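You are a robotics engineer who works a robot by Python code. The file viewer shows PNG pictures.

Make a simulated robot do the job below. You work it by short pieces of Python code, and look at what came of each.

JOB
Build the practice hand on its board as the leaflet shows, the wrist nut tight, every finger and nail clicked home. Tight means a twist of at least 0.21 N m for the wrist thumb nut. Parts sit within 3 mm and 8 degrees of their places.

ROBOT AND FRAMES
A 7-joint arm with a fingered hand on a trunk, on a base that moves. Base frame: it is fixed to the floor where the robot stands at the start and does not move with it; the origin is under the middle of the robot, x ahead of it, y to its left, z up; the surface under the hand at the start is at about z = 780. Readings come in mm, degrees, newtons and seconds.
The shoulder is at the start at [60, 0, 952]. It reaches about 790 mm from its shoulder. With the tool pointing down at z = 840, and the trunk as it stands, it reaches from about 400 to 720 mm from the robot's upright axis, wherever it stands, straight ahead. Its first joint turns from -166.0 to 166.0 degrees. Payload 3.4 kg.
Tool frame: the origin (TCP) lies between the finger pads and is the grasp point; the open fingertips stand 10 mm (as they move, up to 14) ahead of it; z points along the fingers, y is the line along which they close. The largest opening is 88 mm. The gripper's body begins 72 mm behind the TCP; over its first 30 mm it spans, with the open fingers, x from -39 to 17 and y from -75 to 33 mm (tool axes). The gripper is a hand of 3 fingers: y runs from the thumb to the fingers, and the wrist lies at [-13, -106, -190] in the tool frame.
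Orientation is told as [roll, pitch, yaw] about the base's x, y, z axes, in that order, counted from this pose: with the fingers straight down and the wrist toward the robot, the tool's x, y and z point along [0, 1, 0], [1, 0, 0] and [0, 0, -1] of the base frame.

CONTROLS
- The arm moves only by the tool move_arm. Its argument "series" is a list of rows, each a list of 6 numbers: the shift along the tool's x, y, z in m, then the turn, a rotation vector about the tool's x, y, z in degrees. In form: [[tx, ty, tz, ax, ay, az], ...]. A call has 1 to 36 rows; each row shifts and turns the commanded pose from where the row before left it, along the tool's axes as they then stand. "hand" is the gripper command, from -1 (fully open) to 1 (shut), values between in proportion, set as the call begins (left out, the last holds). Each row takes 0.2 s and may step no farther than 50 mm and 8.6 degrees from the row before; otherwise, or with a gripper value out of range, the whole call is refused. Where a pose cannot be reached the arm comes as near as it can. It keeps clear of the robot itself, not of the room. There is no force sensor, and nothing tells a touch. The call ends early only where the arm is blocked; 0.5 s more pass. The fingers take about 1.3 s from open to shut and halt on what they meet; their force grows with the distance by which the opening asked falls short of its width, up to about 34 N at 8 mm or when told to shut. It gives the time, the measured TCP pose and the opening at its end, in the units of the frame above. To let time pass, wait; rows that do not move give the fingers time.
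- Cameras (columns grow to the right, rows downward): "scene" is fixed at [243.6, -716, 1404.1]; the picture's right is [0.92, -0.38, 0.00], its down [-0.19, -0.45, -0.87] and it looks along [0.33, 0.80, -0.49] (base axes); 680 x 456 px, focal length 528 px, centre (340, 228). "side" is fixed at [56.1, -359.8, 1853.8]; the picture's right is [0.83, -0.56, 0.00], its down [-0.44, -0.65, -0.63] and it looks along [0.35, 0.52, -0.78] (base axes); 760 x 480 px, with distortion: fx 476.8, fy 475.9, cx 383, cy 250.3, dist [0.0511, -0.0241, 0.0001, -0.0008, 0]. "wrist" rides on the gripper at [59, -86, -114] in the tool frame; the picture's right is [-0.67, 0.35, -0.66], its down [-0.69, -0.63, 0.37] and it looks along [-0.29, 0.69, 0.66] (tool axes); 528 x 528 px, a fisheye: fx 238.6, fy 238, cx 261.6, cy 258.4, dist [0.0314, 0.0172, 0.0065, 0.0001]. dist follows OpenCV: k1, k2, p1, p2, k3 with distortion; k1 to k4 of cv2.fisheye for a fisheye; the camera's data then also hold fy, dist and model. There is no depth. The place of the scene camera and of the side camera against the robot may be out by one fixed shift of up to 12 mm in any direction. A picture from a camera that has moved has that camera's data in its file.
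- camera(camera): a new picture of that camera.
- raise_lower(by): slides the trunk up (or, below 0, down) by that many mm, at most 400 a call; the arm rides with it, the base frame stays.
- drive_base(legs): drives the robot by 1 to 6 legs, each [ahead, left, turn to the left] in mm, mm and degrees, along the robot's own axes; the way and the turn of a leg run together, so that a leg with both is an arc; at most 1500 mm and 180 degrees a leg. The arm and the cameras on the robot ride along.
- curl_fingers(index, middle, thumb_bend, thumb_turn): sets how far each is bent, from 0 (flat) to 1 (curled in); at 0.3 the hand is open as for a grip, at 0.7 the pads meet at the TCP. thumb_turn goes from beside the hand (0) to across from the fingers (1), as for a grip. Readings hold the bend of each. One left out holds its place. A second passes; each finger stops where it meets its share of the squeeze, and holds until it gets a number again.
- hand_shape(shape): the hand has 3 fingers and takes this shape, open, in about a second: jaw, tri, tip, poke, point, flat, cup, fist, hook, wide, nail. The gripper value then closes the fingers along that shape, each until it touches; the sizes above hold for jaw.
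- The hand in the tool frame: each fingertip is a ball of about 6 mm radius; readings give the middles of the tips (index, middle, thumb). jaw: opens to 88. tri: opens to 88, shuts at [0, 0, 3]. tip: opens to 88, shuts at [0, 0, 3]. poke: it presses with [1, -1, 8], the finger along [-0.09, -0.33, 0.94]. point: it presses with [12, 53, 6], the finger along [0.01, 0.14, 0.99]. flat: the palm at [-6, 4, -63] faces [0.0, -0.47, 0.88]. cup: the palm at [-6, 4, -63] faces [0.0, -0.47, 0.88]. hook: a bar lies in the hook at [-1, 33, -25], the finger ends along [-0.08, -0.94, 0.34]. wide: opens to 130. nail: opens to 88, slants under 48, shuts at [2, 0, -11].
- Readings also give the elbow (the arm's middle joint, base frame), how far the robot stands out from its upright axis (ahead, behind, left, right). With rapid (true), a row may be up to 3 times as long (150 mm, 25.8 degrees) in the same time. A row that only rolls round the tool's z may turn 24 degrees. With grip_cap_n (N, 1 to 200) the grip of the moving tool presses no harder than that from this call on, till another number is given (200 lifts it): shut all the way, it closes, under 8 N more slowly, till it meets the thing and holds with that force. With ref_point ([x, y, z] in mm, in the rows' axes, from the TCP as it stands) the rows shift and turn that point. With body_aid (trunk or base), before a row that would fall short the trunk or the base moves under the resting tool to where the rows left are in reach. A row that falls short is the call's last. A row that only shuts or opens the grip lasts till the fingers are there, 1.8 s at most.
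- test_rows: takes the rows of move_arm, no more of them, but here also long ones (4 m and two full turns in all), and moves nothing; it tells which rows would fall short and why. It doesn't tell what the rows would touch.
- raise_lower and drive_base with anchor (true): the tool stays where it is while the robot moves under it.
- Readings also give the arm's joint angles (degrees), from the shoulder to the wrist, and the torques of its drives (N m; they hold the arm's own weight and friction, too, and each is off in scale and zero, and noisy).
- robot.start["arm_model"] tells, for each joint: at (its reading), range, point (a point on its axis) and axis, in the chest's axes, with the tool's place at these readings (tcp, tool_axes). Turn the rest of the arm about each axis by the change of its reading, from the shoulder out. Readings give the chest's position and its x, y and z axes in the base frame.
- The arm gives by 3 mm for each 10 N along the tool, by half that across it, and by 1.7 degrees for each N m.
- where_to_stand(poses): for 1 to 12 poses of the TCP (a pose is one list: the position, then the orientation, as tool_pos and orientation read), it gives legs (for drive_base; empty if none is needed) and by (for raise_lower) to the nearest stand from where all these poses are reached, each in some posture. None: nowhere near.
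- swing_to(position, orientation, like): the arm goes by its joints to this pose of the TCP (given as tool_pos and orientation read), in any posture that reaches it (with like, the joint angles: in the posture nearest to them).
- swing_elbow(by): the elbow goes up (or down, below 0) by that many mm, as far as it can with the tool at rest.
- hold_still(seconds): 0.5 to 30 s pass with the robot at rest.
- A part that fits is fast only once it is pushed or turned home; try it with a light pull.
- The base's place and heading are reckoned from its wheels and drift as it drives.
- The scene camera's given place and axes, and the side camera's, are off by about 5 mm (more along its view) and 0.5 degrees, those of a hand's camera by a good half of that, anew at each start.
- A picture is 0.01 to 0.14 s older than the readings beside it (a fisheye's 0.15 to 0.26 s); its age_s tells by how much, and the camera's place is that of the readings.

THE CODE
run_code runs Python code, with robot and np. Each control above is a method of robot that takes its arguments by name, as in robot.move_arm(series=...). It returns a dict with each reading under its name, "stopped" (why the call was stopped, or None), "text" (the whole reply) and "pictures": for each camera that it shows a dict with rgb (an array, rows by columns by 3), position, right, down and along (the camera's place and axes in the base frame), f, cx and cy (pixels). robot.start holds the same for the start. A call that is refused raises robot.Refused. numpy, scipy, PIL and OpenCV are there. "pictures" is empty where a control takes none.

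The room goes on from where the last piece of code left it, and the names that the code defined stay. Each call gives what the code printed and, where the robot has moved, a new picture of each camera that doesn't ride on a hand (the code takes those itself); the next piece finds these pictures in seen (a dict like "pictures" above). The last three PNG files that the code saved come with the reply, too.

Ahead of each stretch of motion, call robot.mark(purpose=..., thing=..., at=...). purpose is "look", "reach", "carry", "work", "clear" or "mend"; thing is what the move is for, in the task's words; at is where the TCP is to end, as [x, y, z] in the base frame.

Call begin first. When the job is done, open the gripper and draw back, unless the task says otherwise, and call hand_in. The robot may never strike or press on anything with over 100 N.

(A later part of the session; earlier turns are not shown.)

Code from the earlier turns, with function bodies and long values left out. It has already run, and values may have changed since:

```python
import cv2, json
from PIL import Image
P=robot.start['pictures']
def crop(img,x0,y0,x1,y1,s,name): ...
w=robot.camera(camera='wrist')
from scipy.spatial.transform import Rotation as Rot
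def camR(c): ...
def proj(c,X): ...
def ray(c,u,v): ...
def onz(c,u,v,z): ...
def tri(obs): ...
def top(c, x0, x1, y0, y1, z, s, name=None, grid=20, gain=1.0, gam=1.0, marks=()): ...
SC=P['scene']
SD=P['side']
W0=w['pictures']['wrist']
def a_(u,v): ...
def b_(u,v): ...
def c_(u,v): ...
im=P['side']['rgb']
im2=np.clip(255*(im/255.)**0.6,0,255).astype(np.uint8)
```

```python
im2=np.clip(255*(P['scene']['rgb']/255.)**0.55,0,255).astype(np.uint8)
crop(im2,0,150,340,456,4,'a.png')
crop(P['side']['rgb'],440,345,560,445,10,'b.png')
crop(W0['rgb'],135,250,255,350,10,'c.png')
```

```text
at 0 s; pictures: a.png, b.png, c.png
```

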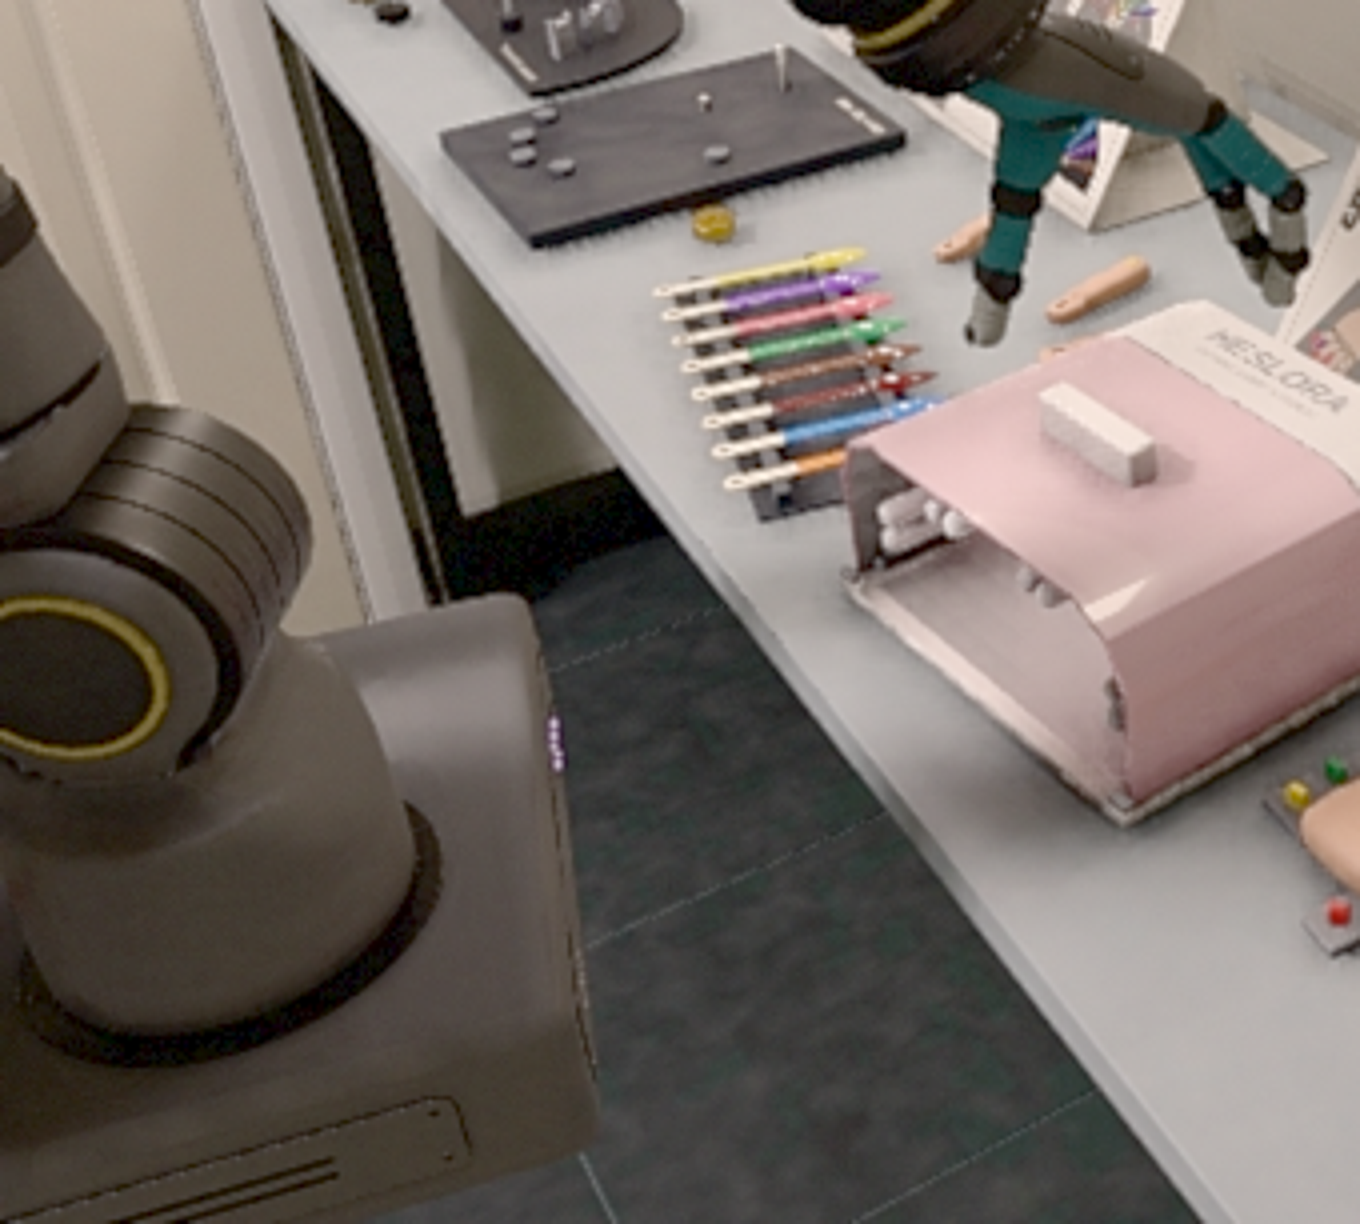

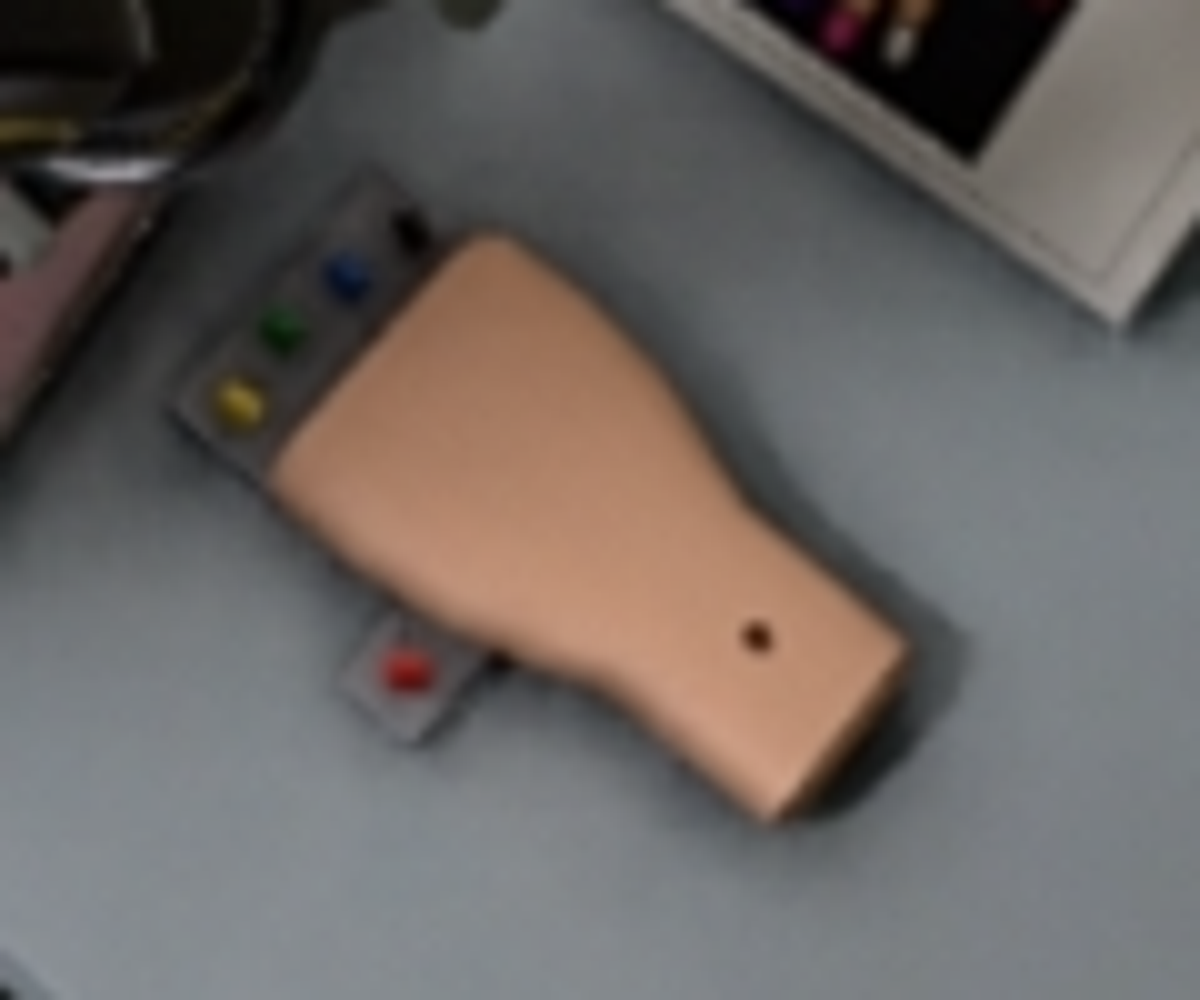

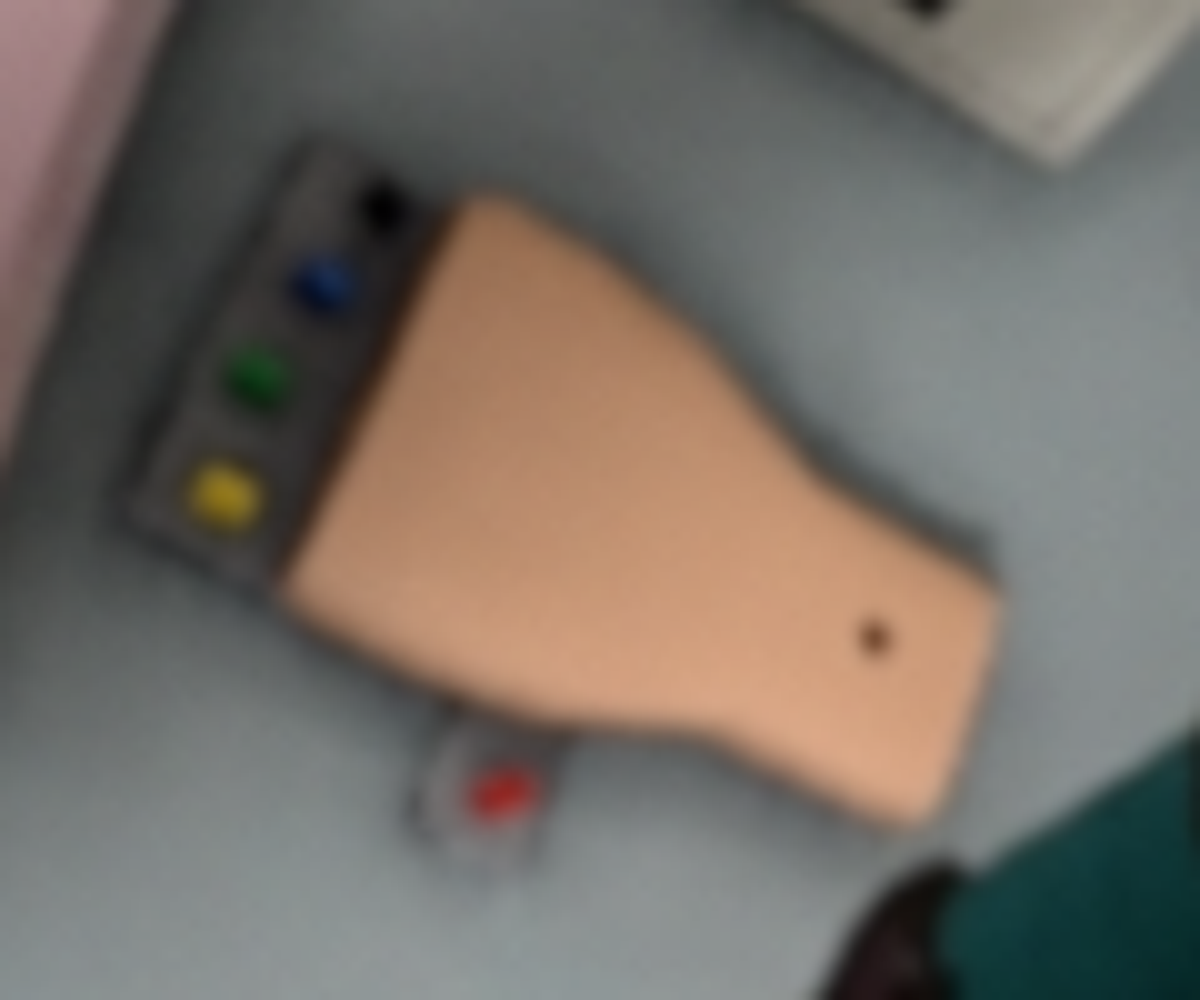

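```python
def s_(u,v): return (SC,300+u/10-.5,320+v/10-.5)
def d_(u,v): return (SD,440+u/10-.5,345+v/10-.5)
def w_(u,v): return (W0,135+u/10-.5,250+v/10-.5)
obs=dict(hole=[s_(833,578),d_(757,636),w_(874,637)],yel=[s_(241,287),d_(240,402),w_(224,495)],grn=[s_(340,222),d_(282,331),w_(257,378)],blu=[s_(451,182),d_(347,276),w_(323,285)],blk=[s_(560,147),d_(410,228),w_(383,207)],red=[s_(348,582),d_(408,670),w_(503,794)])
for n,o in obs.items():
    print(n,*tri(o),'| sc+sd',*tri(o[:2]),'| sc+w',*tri([o[0],o[2]]), '| w@790',onz(*o[2],790))
print('leaflet corner',tri([(SC,310+713/5-.5,110+1252/5-.5),d_(1120,328),w_(1060,168)]))
print('leaflet top R',tri([(SC,310+1132/5-.5,110+417/5-.5),(SD,405+1092/5-.5,170+522/5-.5),(W0,672/2-.5,328/2-.5)]))
print('leaflet top L',tri([(SC,310+287/5-.5,110+74/5-.5),(SD,405+275/5-.5,170+57/5-.5),(W0,338/2-.5,32/2-.5)]))
print('fan leaflet top R',tri([(SC,318.5,96),(SD,396,134)]), 'topL',tri([(SC,240,67),(SD,293,75)]))
print('fan leaflet bot R',tri([a_(1112,538),c_(640,288)]), 'bot L',onz(SD,270,164,780))
print('lamp handle',tri([(SC,1140/4,150+445/4),(W0,200/2,450/2)]))
print('carriage FL',tri([(SC,520/4,150+597/4),(SD,915/3,130+745/3)]))
print('carriage FR',onz(SC,590/4,150+1040/4,790))
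for p in [(SD,95,138),(SD,95+20,138+20),(SD,316,333),(SD,470,473),(SC,300,454),(SC,53,134),(SC,603,337),(SD,643,336)]: print(onz(*p,780))
print(robot.start['trunk travel left (down, up)'])
```

```text
hole [ 523.96 -195.76  805.45] [6.02, 3.9, 2.32] | sc+sd [ 523.4  -197.57  809.33] [4.83, 4.83] | sc+w [ 525.86 -195.06  805.87] [4.11, 4.11] | w@790 [ 530.14 -200.7   790.  ]
yel [467.73 -88.92 795.02] [5.4, 3.45, 1.96] | sc+sd [468.44 -89.28 795.9 ] [4.42, 4.42] | sc+w [469.36 -88.74 795.58] [3.68, 3.68] | w@790 [467.63 -89.2  790.  ]
grn [487.83 -81.   795.07] [6.38, 4.11, 2.29] | sc+sd [488.49 -81.63 796.46] [5.24, 5.24] | sc+w [489.85 -80.71 795.55] [4.33, 4.33] | w@790 [487.63 -81.13 790.  ]
blu [509.08 -79.35 795.47] [6.23, 3.9, 2.34] | sc+sd [509.72 -79.94 796.95] [5.05, 5.05] | sc+w [511.09 -79.09 795.8 ] [4.27, 4.27] | w@790 [509.26 -79.57 790.  ]
blk [529.41 -78.48 795.27] [6.77, 3.75, 3.03] | sc+sd [530.16 -79.22 797.26] [5.24, 5.24] | sc+w [531.42 -78.2  795.46] [4.89, 4.89] | w@790 [528.9  -78.72 790.  ]
red [ 459.4  -156.69  793.68] [5.89, 4.07, 1.91] | sc+sd [ 459.72 -157.64  795.52] [4.95, 4.95] | sc+w [ 461.26 -156.23  794.42] [3.87, 3.87] | w@790 [ 458.8 -157.1  790. ]
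leaflet corner (array([ 656.86, -186.15,  783.8 ]), [6.42, 4.27, 2.41])
leaflet top R (array([ 802.28, -150.22, 1044.51]), [6.09, 2.99, 3.39])
leaflet top L (array([ 704.85,  258.64, 1042.83]), [4.58, 2.25, 2.58])
fan leaflet top R (array([ 680.85,  493.43, 1047.39]), [4.86, 4.86]) topL (array([ 584.88,  912.78, 1040.86]), [1.92, 1.92])
fan leaflet bot R (array([537.89, 463.73, 784.12]), [3.66, 3.66]) bot L [435.17 878.84 780.  ]
lamp handle (array([444.78,  31.16, 901.57]), [4.2, 4.2])
carriage FL (array([175.19, 114.85, 834.69]), [11.76, 11.76])
carriage FR [ 189.29 -105.82  790.  ]
[  -9.17 1337.63  780.  ]
[  18.25 1192.07  780.  ]
[249.45 228.21 780.  ]
[ 356.44 -239.82  780.  ]
[ 374.61 -254.86  780.  ]
[ -11.41 1310.82  780.  ]
[ 944.29 -232.07  780.  ]
[ 924.26 -235.77  780.  ]
[-425.0, 165.0]
at 0 s; pictures: none, as the robot has not moved
```

```python
from scipy.spatial.transform import Slerp
R0=np.array([[0,1,0],[1,0,0],[0,0,-1.]]).T
def Rori(o): return Rot.from_euler('xyz',o,degrees=True).as_matrix()@R0
def ori(R): return Rot.from_matrix(R@R0.T).as_euler('xyz',degrees=True)
def Ryaw(y): return Rori([0,0,y])
ST=dict(robot.start)
LOG=[]
def upd(r,show=True):
    global ST
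    ST=r; LOG.append({k:v for k,v in r.items() if k not in('pictures','text')})
    if show: print('t',r['time_s'],'pos',r['tool_pos'],'ori',r['orientation'],'w',r['width'],'stop',r['stopped'],'\n  q',r['joint angles'],'base',r['robot x, y, heading'],'trunk',r['trunk travel left (down, up)'])
    return r
def cur(): return np.array(ST['tool_pos'],float),Rori(ST['orientation'])
def rows_from(poses,p,R):
    rows=[]
    for q,Q in poses:
        rows.append([float(v) for v in list(R.T@(q-p)/1000)+list(Rot.from_matrix(R.T@Q).as_rotvec(degrees=True))]); p,R=q,Q
    return rows
def path(wps,step=35,astep=7.5,start=None,rnd=30,ease=True):
    # wps: list of (pos,R); rounded corners, eased ends
    p,R=start if start else cur()
    pts=[(p,R)]+[(np.array(a,float),b if isinstance(b,np.ndarray) else Ryaw(b)) for a,b in wps]
    Pd=[];Rd=[]
    for (a,A),(b,B) in zip(pts[:-1],pts[1:]):
        rv=Rot.from_matrix(A.T@B).as_rotvec(); n=int(max(np.linalg.norm(b-a),np.degrees(np.linalg.norm(rv))*step/astep,1)*2)+2
        for t in np.arange(n)/n: Pd.append(a+(b-a)*t); Rd.append(A@Rot.from_rotvec(rv*t).as_matrix())
    Pd.append(pts[-1][0]);Rd.append(pts[-1][1]);Pd=np.array(Pd)
    if rnd and len(pts)>2:
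        Q=Pd.copy();N=len(Pd)
        for i in range(N):
            k=min(int(rnd*2),i,N-1-i); Q[i]=Pd[i-k:i+k+1].mean(0)
        Pd=Q
    da=np.degrees((Rot.from_matrix(np.array(Rd[:-1])).inv()*Rot.from_matrix(np.array(Rd[1:]))).magnitude())
    ds=np.maximum(np.linalg.norm(np.diff(Pd,axis=0),axis=1)/step,da/astep)+1e-9; S=np.r_[0,np.cumsum(ds)]
    if ease and S[-1]>1.5:
        n=int(np.ceil(S[-1]+1)); wt=np.ones(n); wt[0]=wt[-1]=.5
    else:
        n=max(1,int(np.ceil(S[-1]))); wt=np.ones(n)
    ss=np.cumsum(wt)/wt.sum()*S[-1]; out=[]
    for s in ss:
        i=min(np.searchsorted(S,s,side='right')-1,len(S)-2); f=min((s-S[i])/ds[i],1)
        out.append((Pd[i]+(Pd[i+1]-Pd[i])*f, Rd[i]@Rot.from_rotvec(Rot.from_matrix(Rd[i].T@Rd[i+1]).as_rotvec()*f).as_matrix()))
    return rows_from(out,p,R)
def go(wps,step=35,astep=7.5,rnd=30,show=True,start=None,**kw):
    rows=path(wps,step,astep,rnd=rnd,start=start)
    for i in range(0,len(rows),36):
        r=upd(robot.move_arm(series=rows[i:i+36],**kw),show)
        if r['stopped']: print(r['text']); break
    return r
def test(wps,**kw):
    r=robot.test_rows(series=path(wps,**kw)[:36]); print(r['text']); return r
SH={}
def shot(name,n=4,cam='wrist'):
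    ims=[];
    for i in range(n):
        c=robot.camera(camera=cam)['pictures'][cam]; ims.append(c['rgb'].astype(np.float32))
    c=dict(c); c['rgb']=np.clip(np.mean(ims,0)+.5,0,255).astype(np.uint8); c['sd']=float(np.std(ims[0]-ims[-1]))
    c['tp'],c['tR']=cur(); c['tips']=np.array(ST['fingertips']); SH[name]=c; return c
def view(c,X,fov=40,size=900,name=None,up=None,gain=1,gam=1,marks=(),sharp=0):
    # pinhole view aimed at X, world z up
    o=np.asarray(c['position'],float); a=np.asarray(X,float)-o; a/=np.linalg.norm(a)
    up=np.array([0,0,1.]) if up is None else np.array(up,float)
    r=np.cross(a,up); r/=np.linalg.norm(r); d=np.cross(a,r); f=size/2/np.tan(np.radians(fov/2))
    g=(np.arange(size)-size/2)/f
    D=a+g[None,:,None]*r+g[:,None,None]*d
    uv=proj(c,o+100*D).astype(np.float32)
    src=c['rgb'].astype(np.float32)
    if sharp: src=src+sharp*(src-cv2.GaussianBlur(src,(0,0),1.2))
    im=cv2.remap(src,uv[...,0],uv[...,1],cv2.INTER_CUBIC)
    im=np.clip(255*(np.clip(im,0,None)/255.*gain)**gam,0,255).astype(np.uint8)
    v=dict(position=o,right=r,down=d,along=a,f=f,cx=size/2,cy=size/2,rgb=im,src=c)
    im=im.copy()
    for m in marks:
        q=proj(v,m); cv2.drawMarker(im,(int(round(q[0])),int(round(q[1]))),(0,255,255),cv2.MARKER_CROSS,12,1)
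    v['im']=im
    if name: Image.fromarray(im).save(name)
    return v
AM=robot.start['arm_model']
AQ=np.array(AM['at']);AP=np.array(AM['point']);AA=np.array(AM['axis']);AA/=np.linalg.norm(AA,axis=1)[:,None];ARG=np.array(AM['range'])
def fk(q,full=False):
    R=np.eye(3);t=np.zeros(3);pts=[];ax=[]
    for i in range(7):
        pts.append(R@AP[i]+t);ax.append(R@AA[i])
        Ri=Rot.from_rotvec(AA[i]*np.radians(q[i]-AQ[i])).as_matrix()
        t=t+R@(AP[i]-Ri@AP[i]);R=R@Ri
    p=R@np.array(AM['tcp'])+t;Q=R@np.array(AM['tool_axes']).T
    return (p,Q,np.array(pts),np.array(ax)) if full else (p,Q)
def ik(p,Q,q0,it=60):
    q=np.array(q0,float)
    for k in range(it):
        a,A,pts,ax=fk(q,True)
        e=np.r_[p-a,200*Rot.from_matrix(Q@A.T).as_rotvec()]
        if np.linalg.norm(e)<.05: break
        J=np.vstack([np.cross(ax,a-pts).T,200*ax.T])
        dq=np.degrees(J.T@np.linalg.solve(J@J.T+100*np.eye(6),e)); dq*=min(1,10/np.abs(dq).max())
        q=np.clip(q+dq,ARG[:,0],ARG[:,1])
    return q,np.linalg.norm(e)
TA=np.radians(13.0); EU=np.array([np.cos(TA),np.sin(TA),0]);EV=np.array([-np.sin(TA),np.cos(TA),0]);EZ=np.array([0,0,1.])
def T(u,v,z=0): return u*EU+v*EV+z*EZ
def UV(p): return np.array([p@EU,p@EV,p[2]])
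def Rz(a): return Rot.from_euler('z',a,degrees=True).as_matrix()
def tochest(p,R,base,cz):
    B=Rz(base[2]); return B.T@(p-np.array([base[0],base[1],cz])),B.T@R
for bu,bv,cz in [(0,560,952),(40,500,952),(0,560,1050),(60,560,1000)]:
    b=list(T(bu,bv)[:2])+[13]
    print('stand',bu,bv,cz)
    for tgt in [(549,634,830),(400,620,805)]:
      for sg in (1,-1):
        q,e=ik(*tochest(T(*tgt),Ryaw(13),b,cz),AQ); last=0
        for y in range(0,230,10):
            q2,e=ik(*tochest(T(*tgt),Ryaw(13+sg*y),b,cz),q)
            if e>1: break
            q=q2;last=sg*y
            if y==90:q90=q
        print('  ',tgt,last,q.round(0),'at90',q90.round(0))
test([((490,-150,940),8)])
```

```text
stand 0 560 952
   (549, 634, 830) 130 [  14.   75.   62.   29.  -25.  107. -113.] at90 [ 38.  61.  64.  71. -16.  67. -80.]
   (549, 634, 830) -120 [-26.  64. -24.  39.  -6. 105. 130.] at90 [-34.  47. -23.  68. -19.  79. 112.]
   (400, 620, 805) 220 [  26.   50.   61.   95.  -42.  101. -172.] at90 [ -38.   26.  -51.  117.   61.   72. -136.]
   (400, 620, 805) -200 [126. -69. 101.  92.  60. 115. 165.] at90 [ 89. -62.  97. 114.  27.  66.  86.]
stand 40 500 952
   (549, 634, 830) 150 [  13.   77.   78.   42.  -40.  110. -116.] at90 [ 43.  66.  79.  86. -33.  61. -63.]
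   (549, 634, 830) -130 [-21.  60.   7.  42. -21. 112. 154.] at90 [-23.  43.  10.  72. -38.  88. 130.]
   (400, 620, 805) 0 [ 41. -21.  67. 147.   9.   7.  23.] at90 [-23.  43.  10.  72. -38.  88. 130.]
   (400, 620, 805) 0 [ 41. -21.  67. 147.   9.   7.  23.] at90 [-23.  43.  10.  72. -38.  88. 130.]
stand 0 560 1050
   (549, 634, 830) 130 [  17.   87.   72.   33.  -40.   99. -115.] at90 [ 40.  79.  71.  72. -36.  62. -76.]
   (549, 634, 830) -130 [-29.  86. -60.  27.  35. 107. 134.] at90 [-54.  74. -62.  69.  24.  71.  96.]
   (400, 620, 805) 220 [  32.   84.   76.   95.  -72.  110. -158.] at90 [ 71.  82.  76. 117. -56.  51. -61.]
   (400, 620, 805) -220 [ 38.  58.  49.  97. 164. -69.  55.] at90 [-15.  36.  13. 114. 133. -61. -28.]
stand 60 560 1000
   (549, 634, 830) 210 [  13.   72.   63.   58.  -55.  115. -171.] at90 [ 55.  77.  83.  94. -44.  62. -64.]
   (549, 634, 830) -180 [-30.  67. -48.  53.  40. 111. 172.] at90 [-54.  46. -42.  90.  -7.  66. 112.]
   (400, 620, 805) 0 [ 22. -12.  38. 147.  26.  -8.  -9.] at90 [-54.  46. -42.  90.  -7.  66. 112.]
   (400, 620, 805) 0 [ 22. -12.  38. 147.  26.  -8.  -9.] at90 [-54.  46. -42.  90.  -7.  66. 112.]
every row is in reach
fingertips at the last pose, as now bent (base frame): [[540.0, -138.0, 939.0], [543.0, -152.0, 938.0], [443.0, -157.0, 940.0]]
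at 0 s; pictures: scene, side
```

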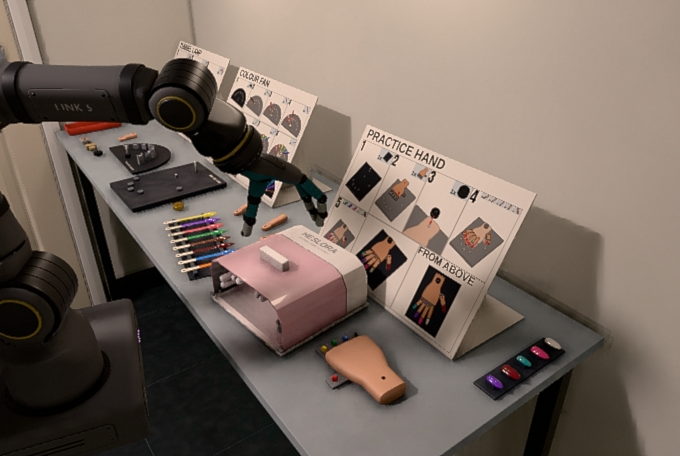

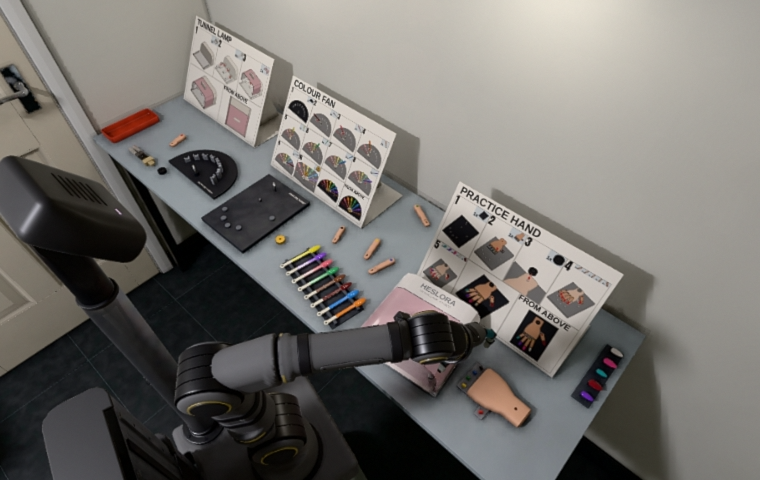

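```python
shot('w0',6);shot('sc0',8,'scene');shot('sd0',8,'side')
print([SH[k]['sd'] for k in SH])
robot.mark(purpose='reach',thing='palm',at=[517,-172,795])
go([((505,-165,915),9)])
c=shot('w1',6)
Image.fromarray(c['rgb']).resize((1056,1056),Image.BICUBIC).save('a.png')
view(c,(505,-140,795),50,1000,'b.png',up=EU);
print(c['position'],c['tR'].T@(c['position']-c['tp']))
```

```text
[1.039328932762146, 1.0784763097763062, 1.081091046333313]
t 2.1 pos [505.5, -164.8, 915.3] ori [0.0, 0.0, 8.9] w 87.6 stop None 
  q [16.7, 14.3, -14.5, 99.3, 39.3, 43.1, -62.6] base [-0.7, -0.1, 0.1] trunk [-425.0, 165.0]
[ 413.  -120.  1030.4] [  58.57  -84.46 -115.1 ]
at 2 s; pictures: scene, side, a.png, b.png
```

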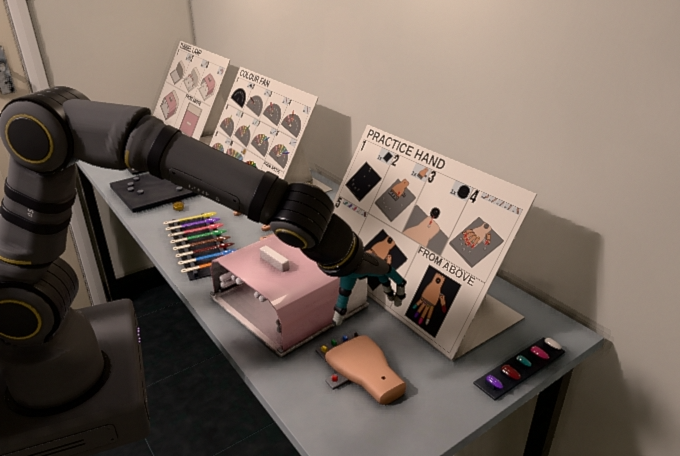

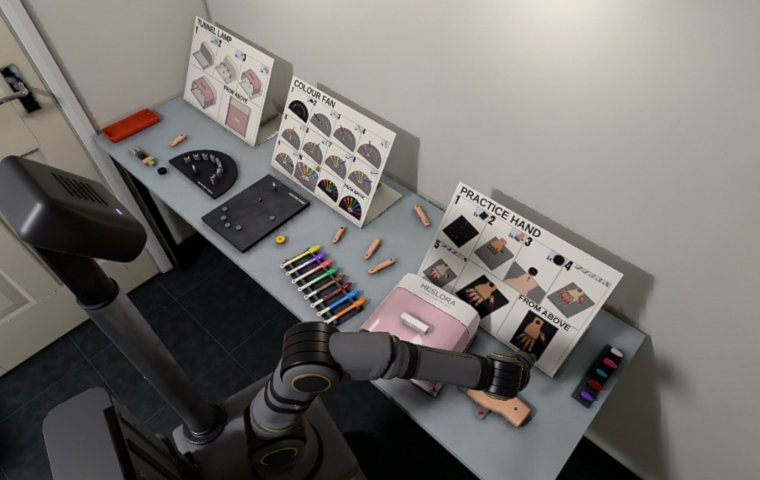

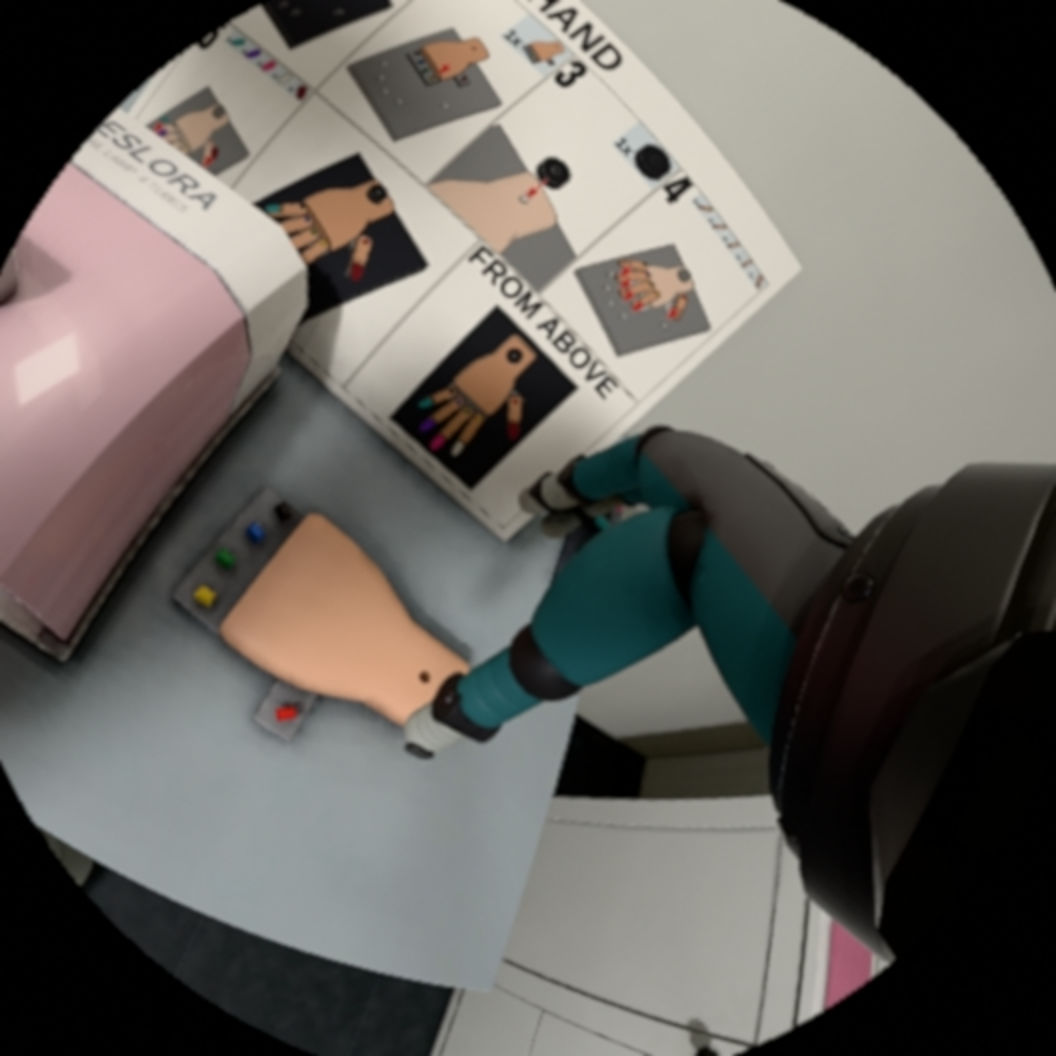

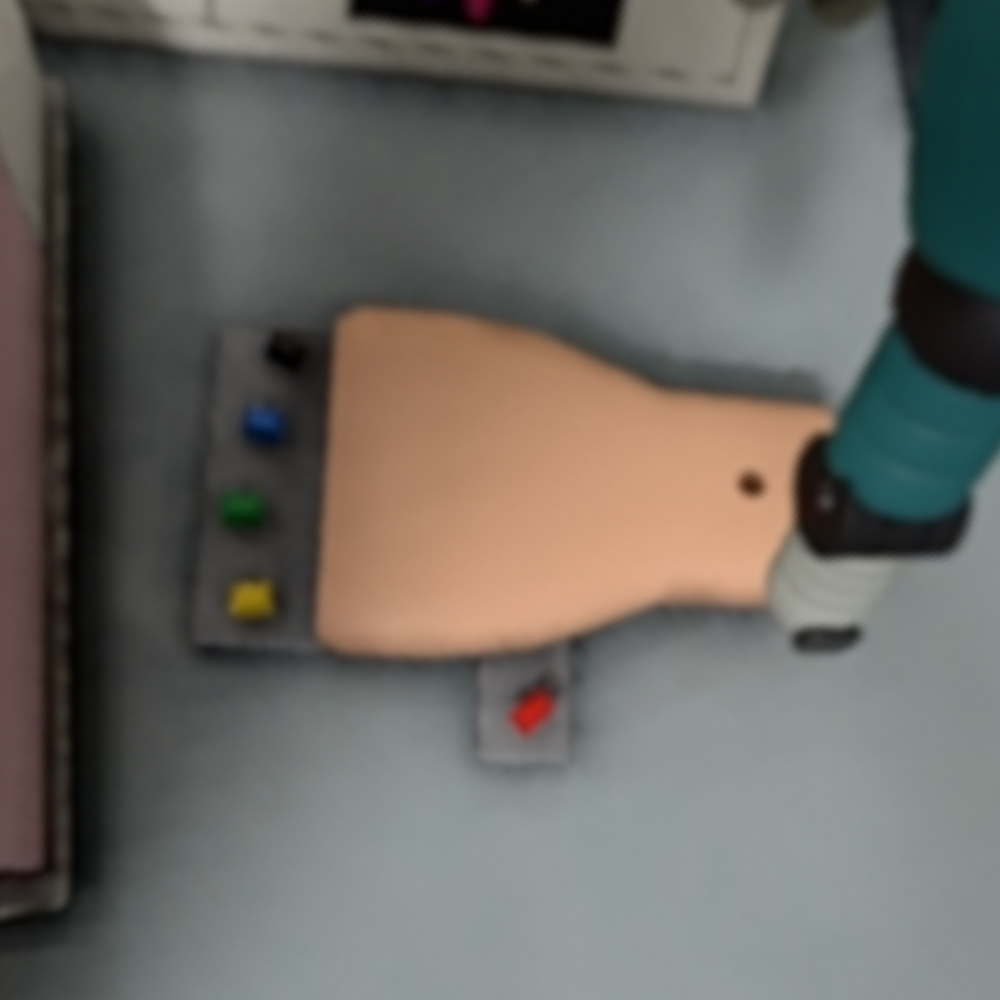

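```python
def blob(c,uv,rad=5,mode='dark',col=None,thr=.35):
    im=c['rgb'].astype(float); u,v=uv
    for it in range(3):
        x0,y0=int(round(u))-rad-2,int(round(v))-rad-2; n=2*rad+5
        p=im[y0:y0+n,x0:x0+n]; yy,xx=np.mgrid[y0:y0+n,x0:x0+n]; rr=np.hypot(xx-u,yy-v)
        if mode=='dark': s=-p.mean(2)
        elif mode=='bright': s=p.mean(2)
        else: s=p@np.array(col,float)
        ring=(rr>rad)&(rr<rad+2); bg=np.median(s[ring]); s=s-bg; m=s[rr<=rad].max()
        wt=np.clip(s-thr*m,0,None)*(rr<=rad); u,v=(wt*xx).sum()/wt.sum(),(wt*yy).sum()/wt.sum()
    return u,v
COL=dict(yel=[.5,.5,-1],grn=[-.7,1,-.3],blu=[-.7,-.3,1],red=[1,-.5,-.5])
G=dict(hole=(524,-196,805),yel=(467.7,-89,793),grn=(487.8,-81,793),blu=(509,-79.4,793),blk=(529.4,-78.5,793),red=(459.4,-156.7,793))
def palmobs(c,G,rad=5):
    o={}
    for k,X in G.items():
        uv=proj(c,X); o[k]=blob(c,uv,rad,'col' if k in COL else 'dark',COL.get(k))
    return o
O={n:palmobs(SH[n],G) for n in('w0','w1')}
for k in G: print(k,np.round(O['w0'][k],1),np.round(O['w1'][k],1),*tri([(SH[n],*O[n][k]) for n in O]))
top(SH['w1'],430,580,-250,-50,795,6,'a.png',grid=10)
top(SH['w0'],430,580,-250,-50,795,6,'b.png',grid=10)
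view(SH['w1'],(720,-90,870),42,1000,'c.png',sharp=1.5);
```

```text
hole [222.  313.3] [211.8 338.2] [ 527.71 -199.87  793.85] [0.44, 0.44]
yel [157.  299.1] [102.  297.2] [469.48 -90.27 784.5 ] [0.42, 0.42]
grn [160.4 287.1] [112.2 278.4] [489.66 -81.67 785.77] [0.46, 0.46]
blu [167.3 277.9] [127.6 265.5] [511.67 -80.42 786.38] [0.3, 0.3]
blk [173.2 271.4] [140.9 256.6] [530.55 -80.91 785.28] [0.25, 0.25]
red [184.8 329. ] [142.5 356.4] [ 460.68 -159.41  783.93] [0.53, 0.53]
at 2 s; pictures: a.png, b.png, c.png
```

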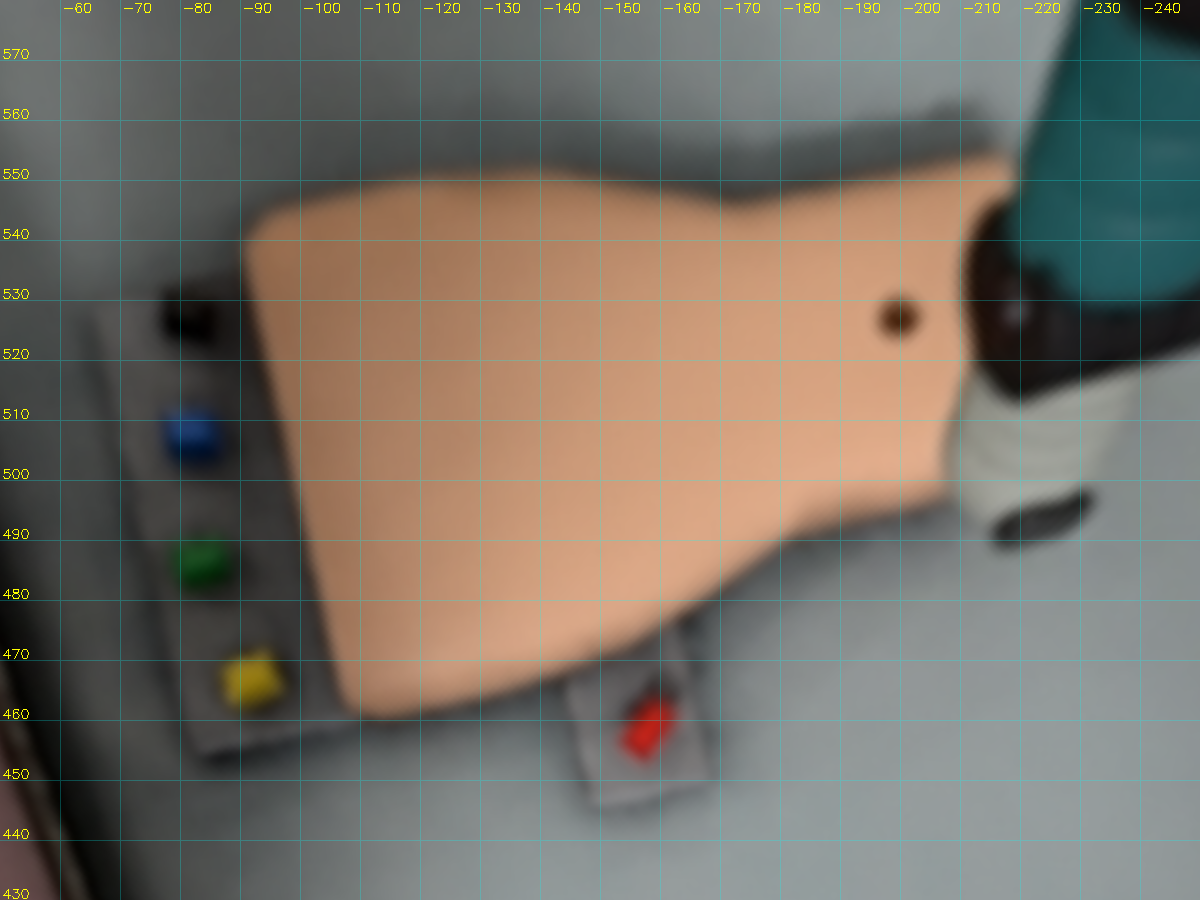

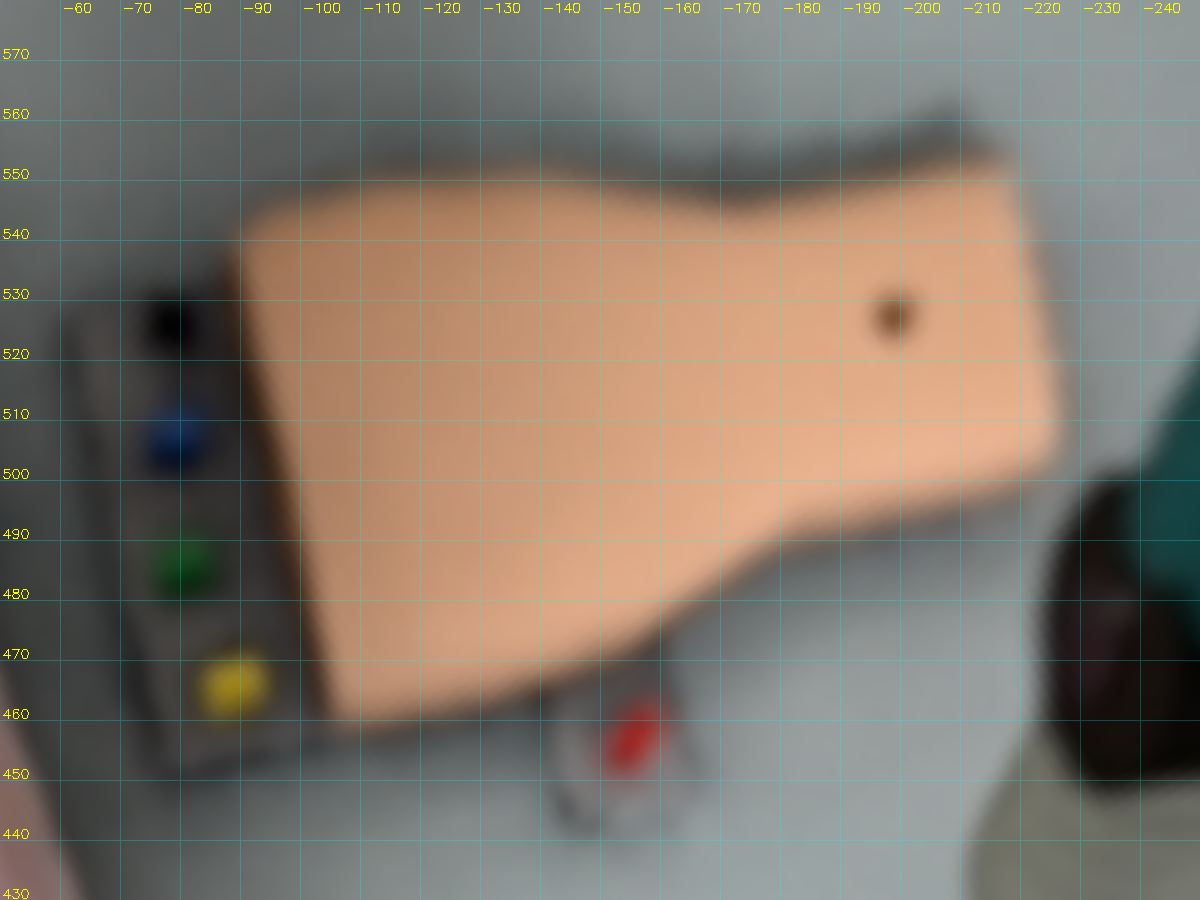

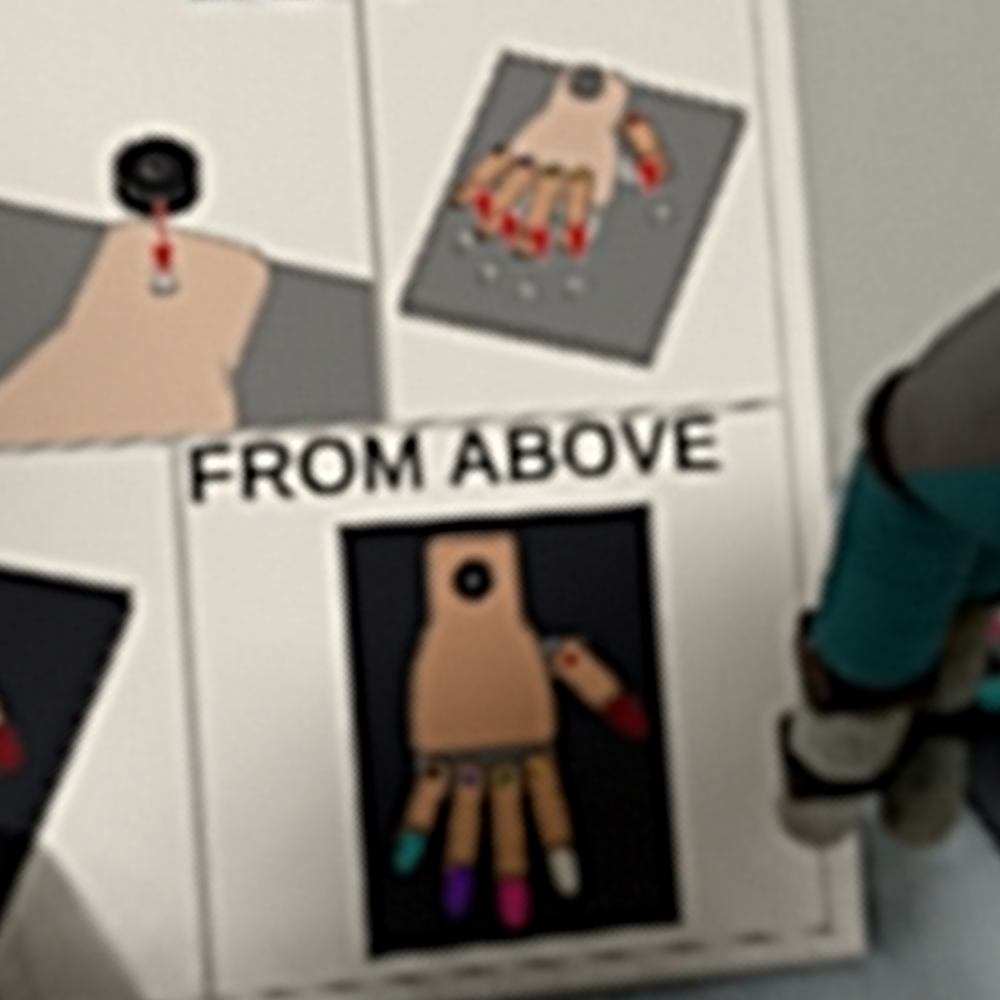

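```python
go([((519,-181,835),13)])
c=shot('w2',6)
Image.fromarray(c['rgb']).resize((1056,1056),Image.BICUBIC).save('a.png')
view(c,(505,-140,795),70,1000,'b.png',up=EU);
print(c['position'],c['tR'].T@(c['position']-c['tp']))
for n in('w0','w1','w2'): print(camR(SH[n])@SH[n]['tR']*100)
```

```text
t 3.6 pos [520.5, -180.4, 836.7] ori [-0.1, 0.0, 13.0] w 87.6 stop None 
  q [23.2, 26.2, -9.6, 98.2, 50.8, 38.5, -80.0] base [-0.7, -0.1, 0.1] trunk [-425.0, 165.0]
[ 424.2 -143.2  949. ] [  57.71  -85.46 -112.4 ]
[[-66.96  34.84 -65.59]
 [-68.59 -62.89  36.62]
 [-28.49  69.51  66.01]]
[[-66.79  34.91 -65.73]
 [-68.69 -62.92  36.37]
 [-28.66  69.44  66.  ]]
[[-67.09  34.87 -65.44]
 [-68.48 -62.98  36.64]
 [-28.44  69.4   66.14]]
at 4 s; pictures: scene, side, a.png, b.png
```

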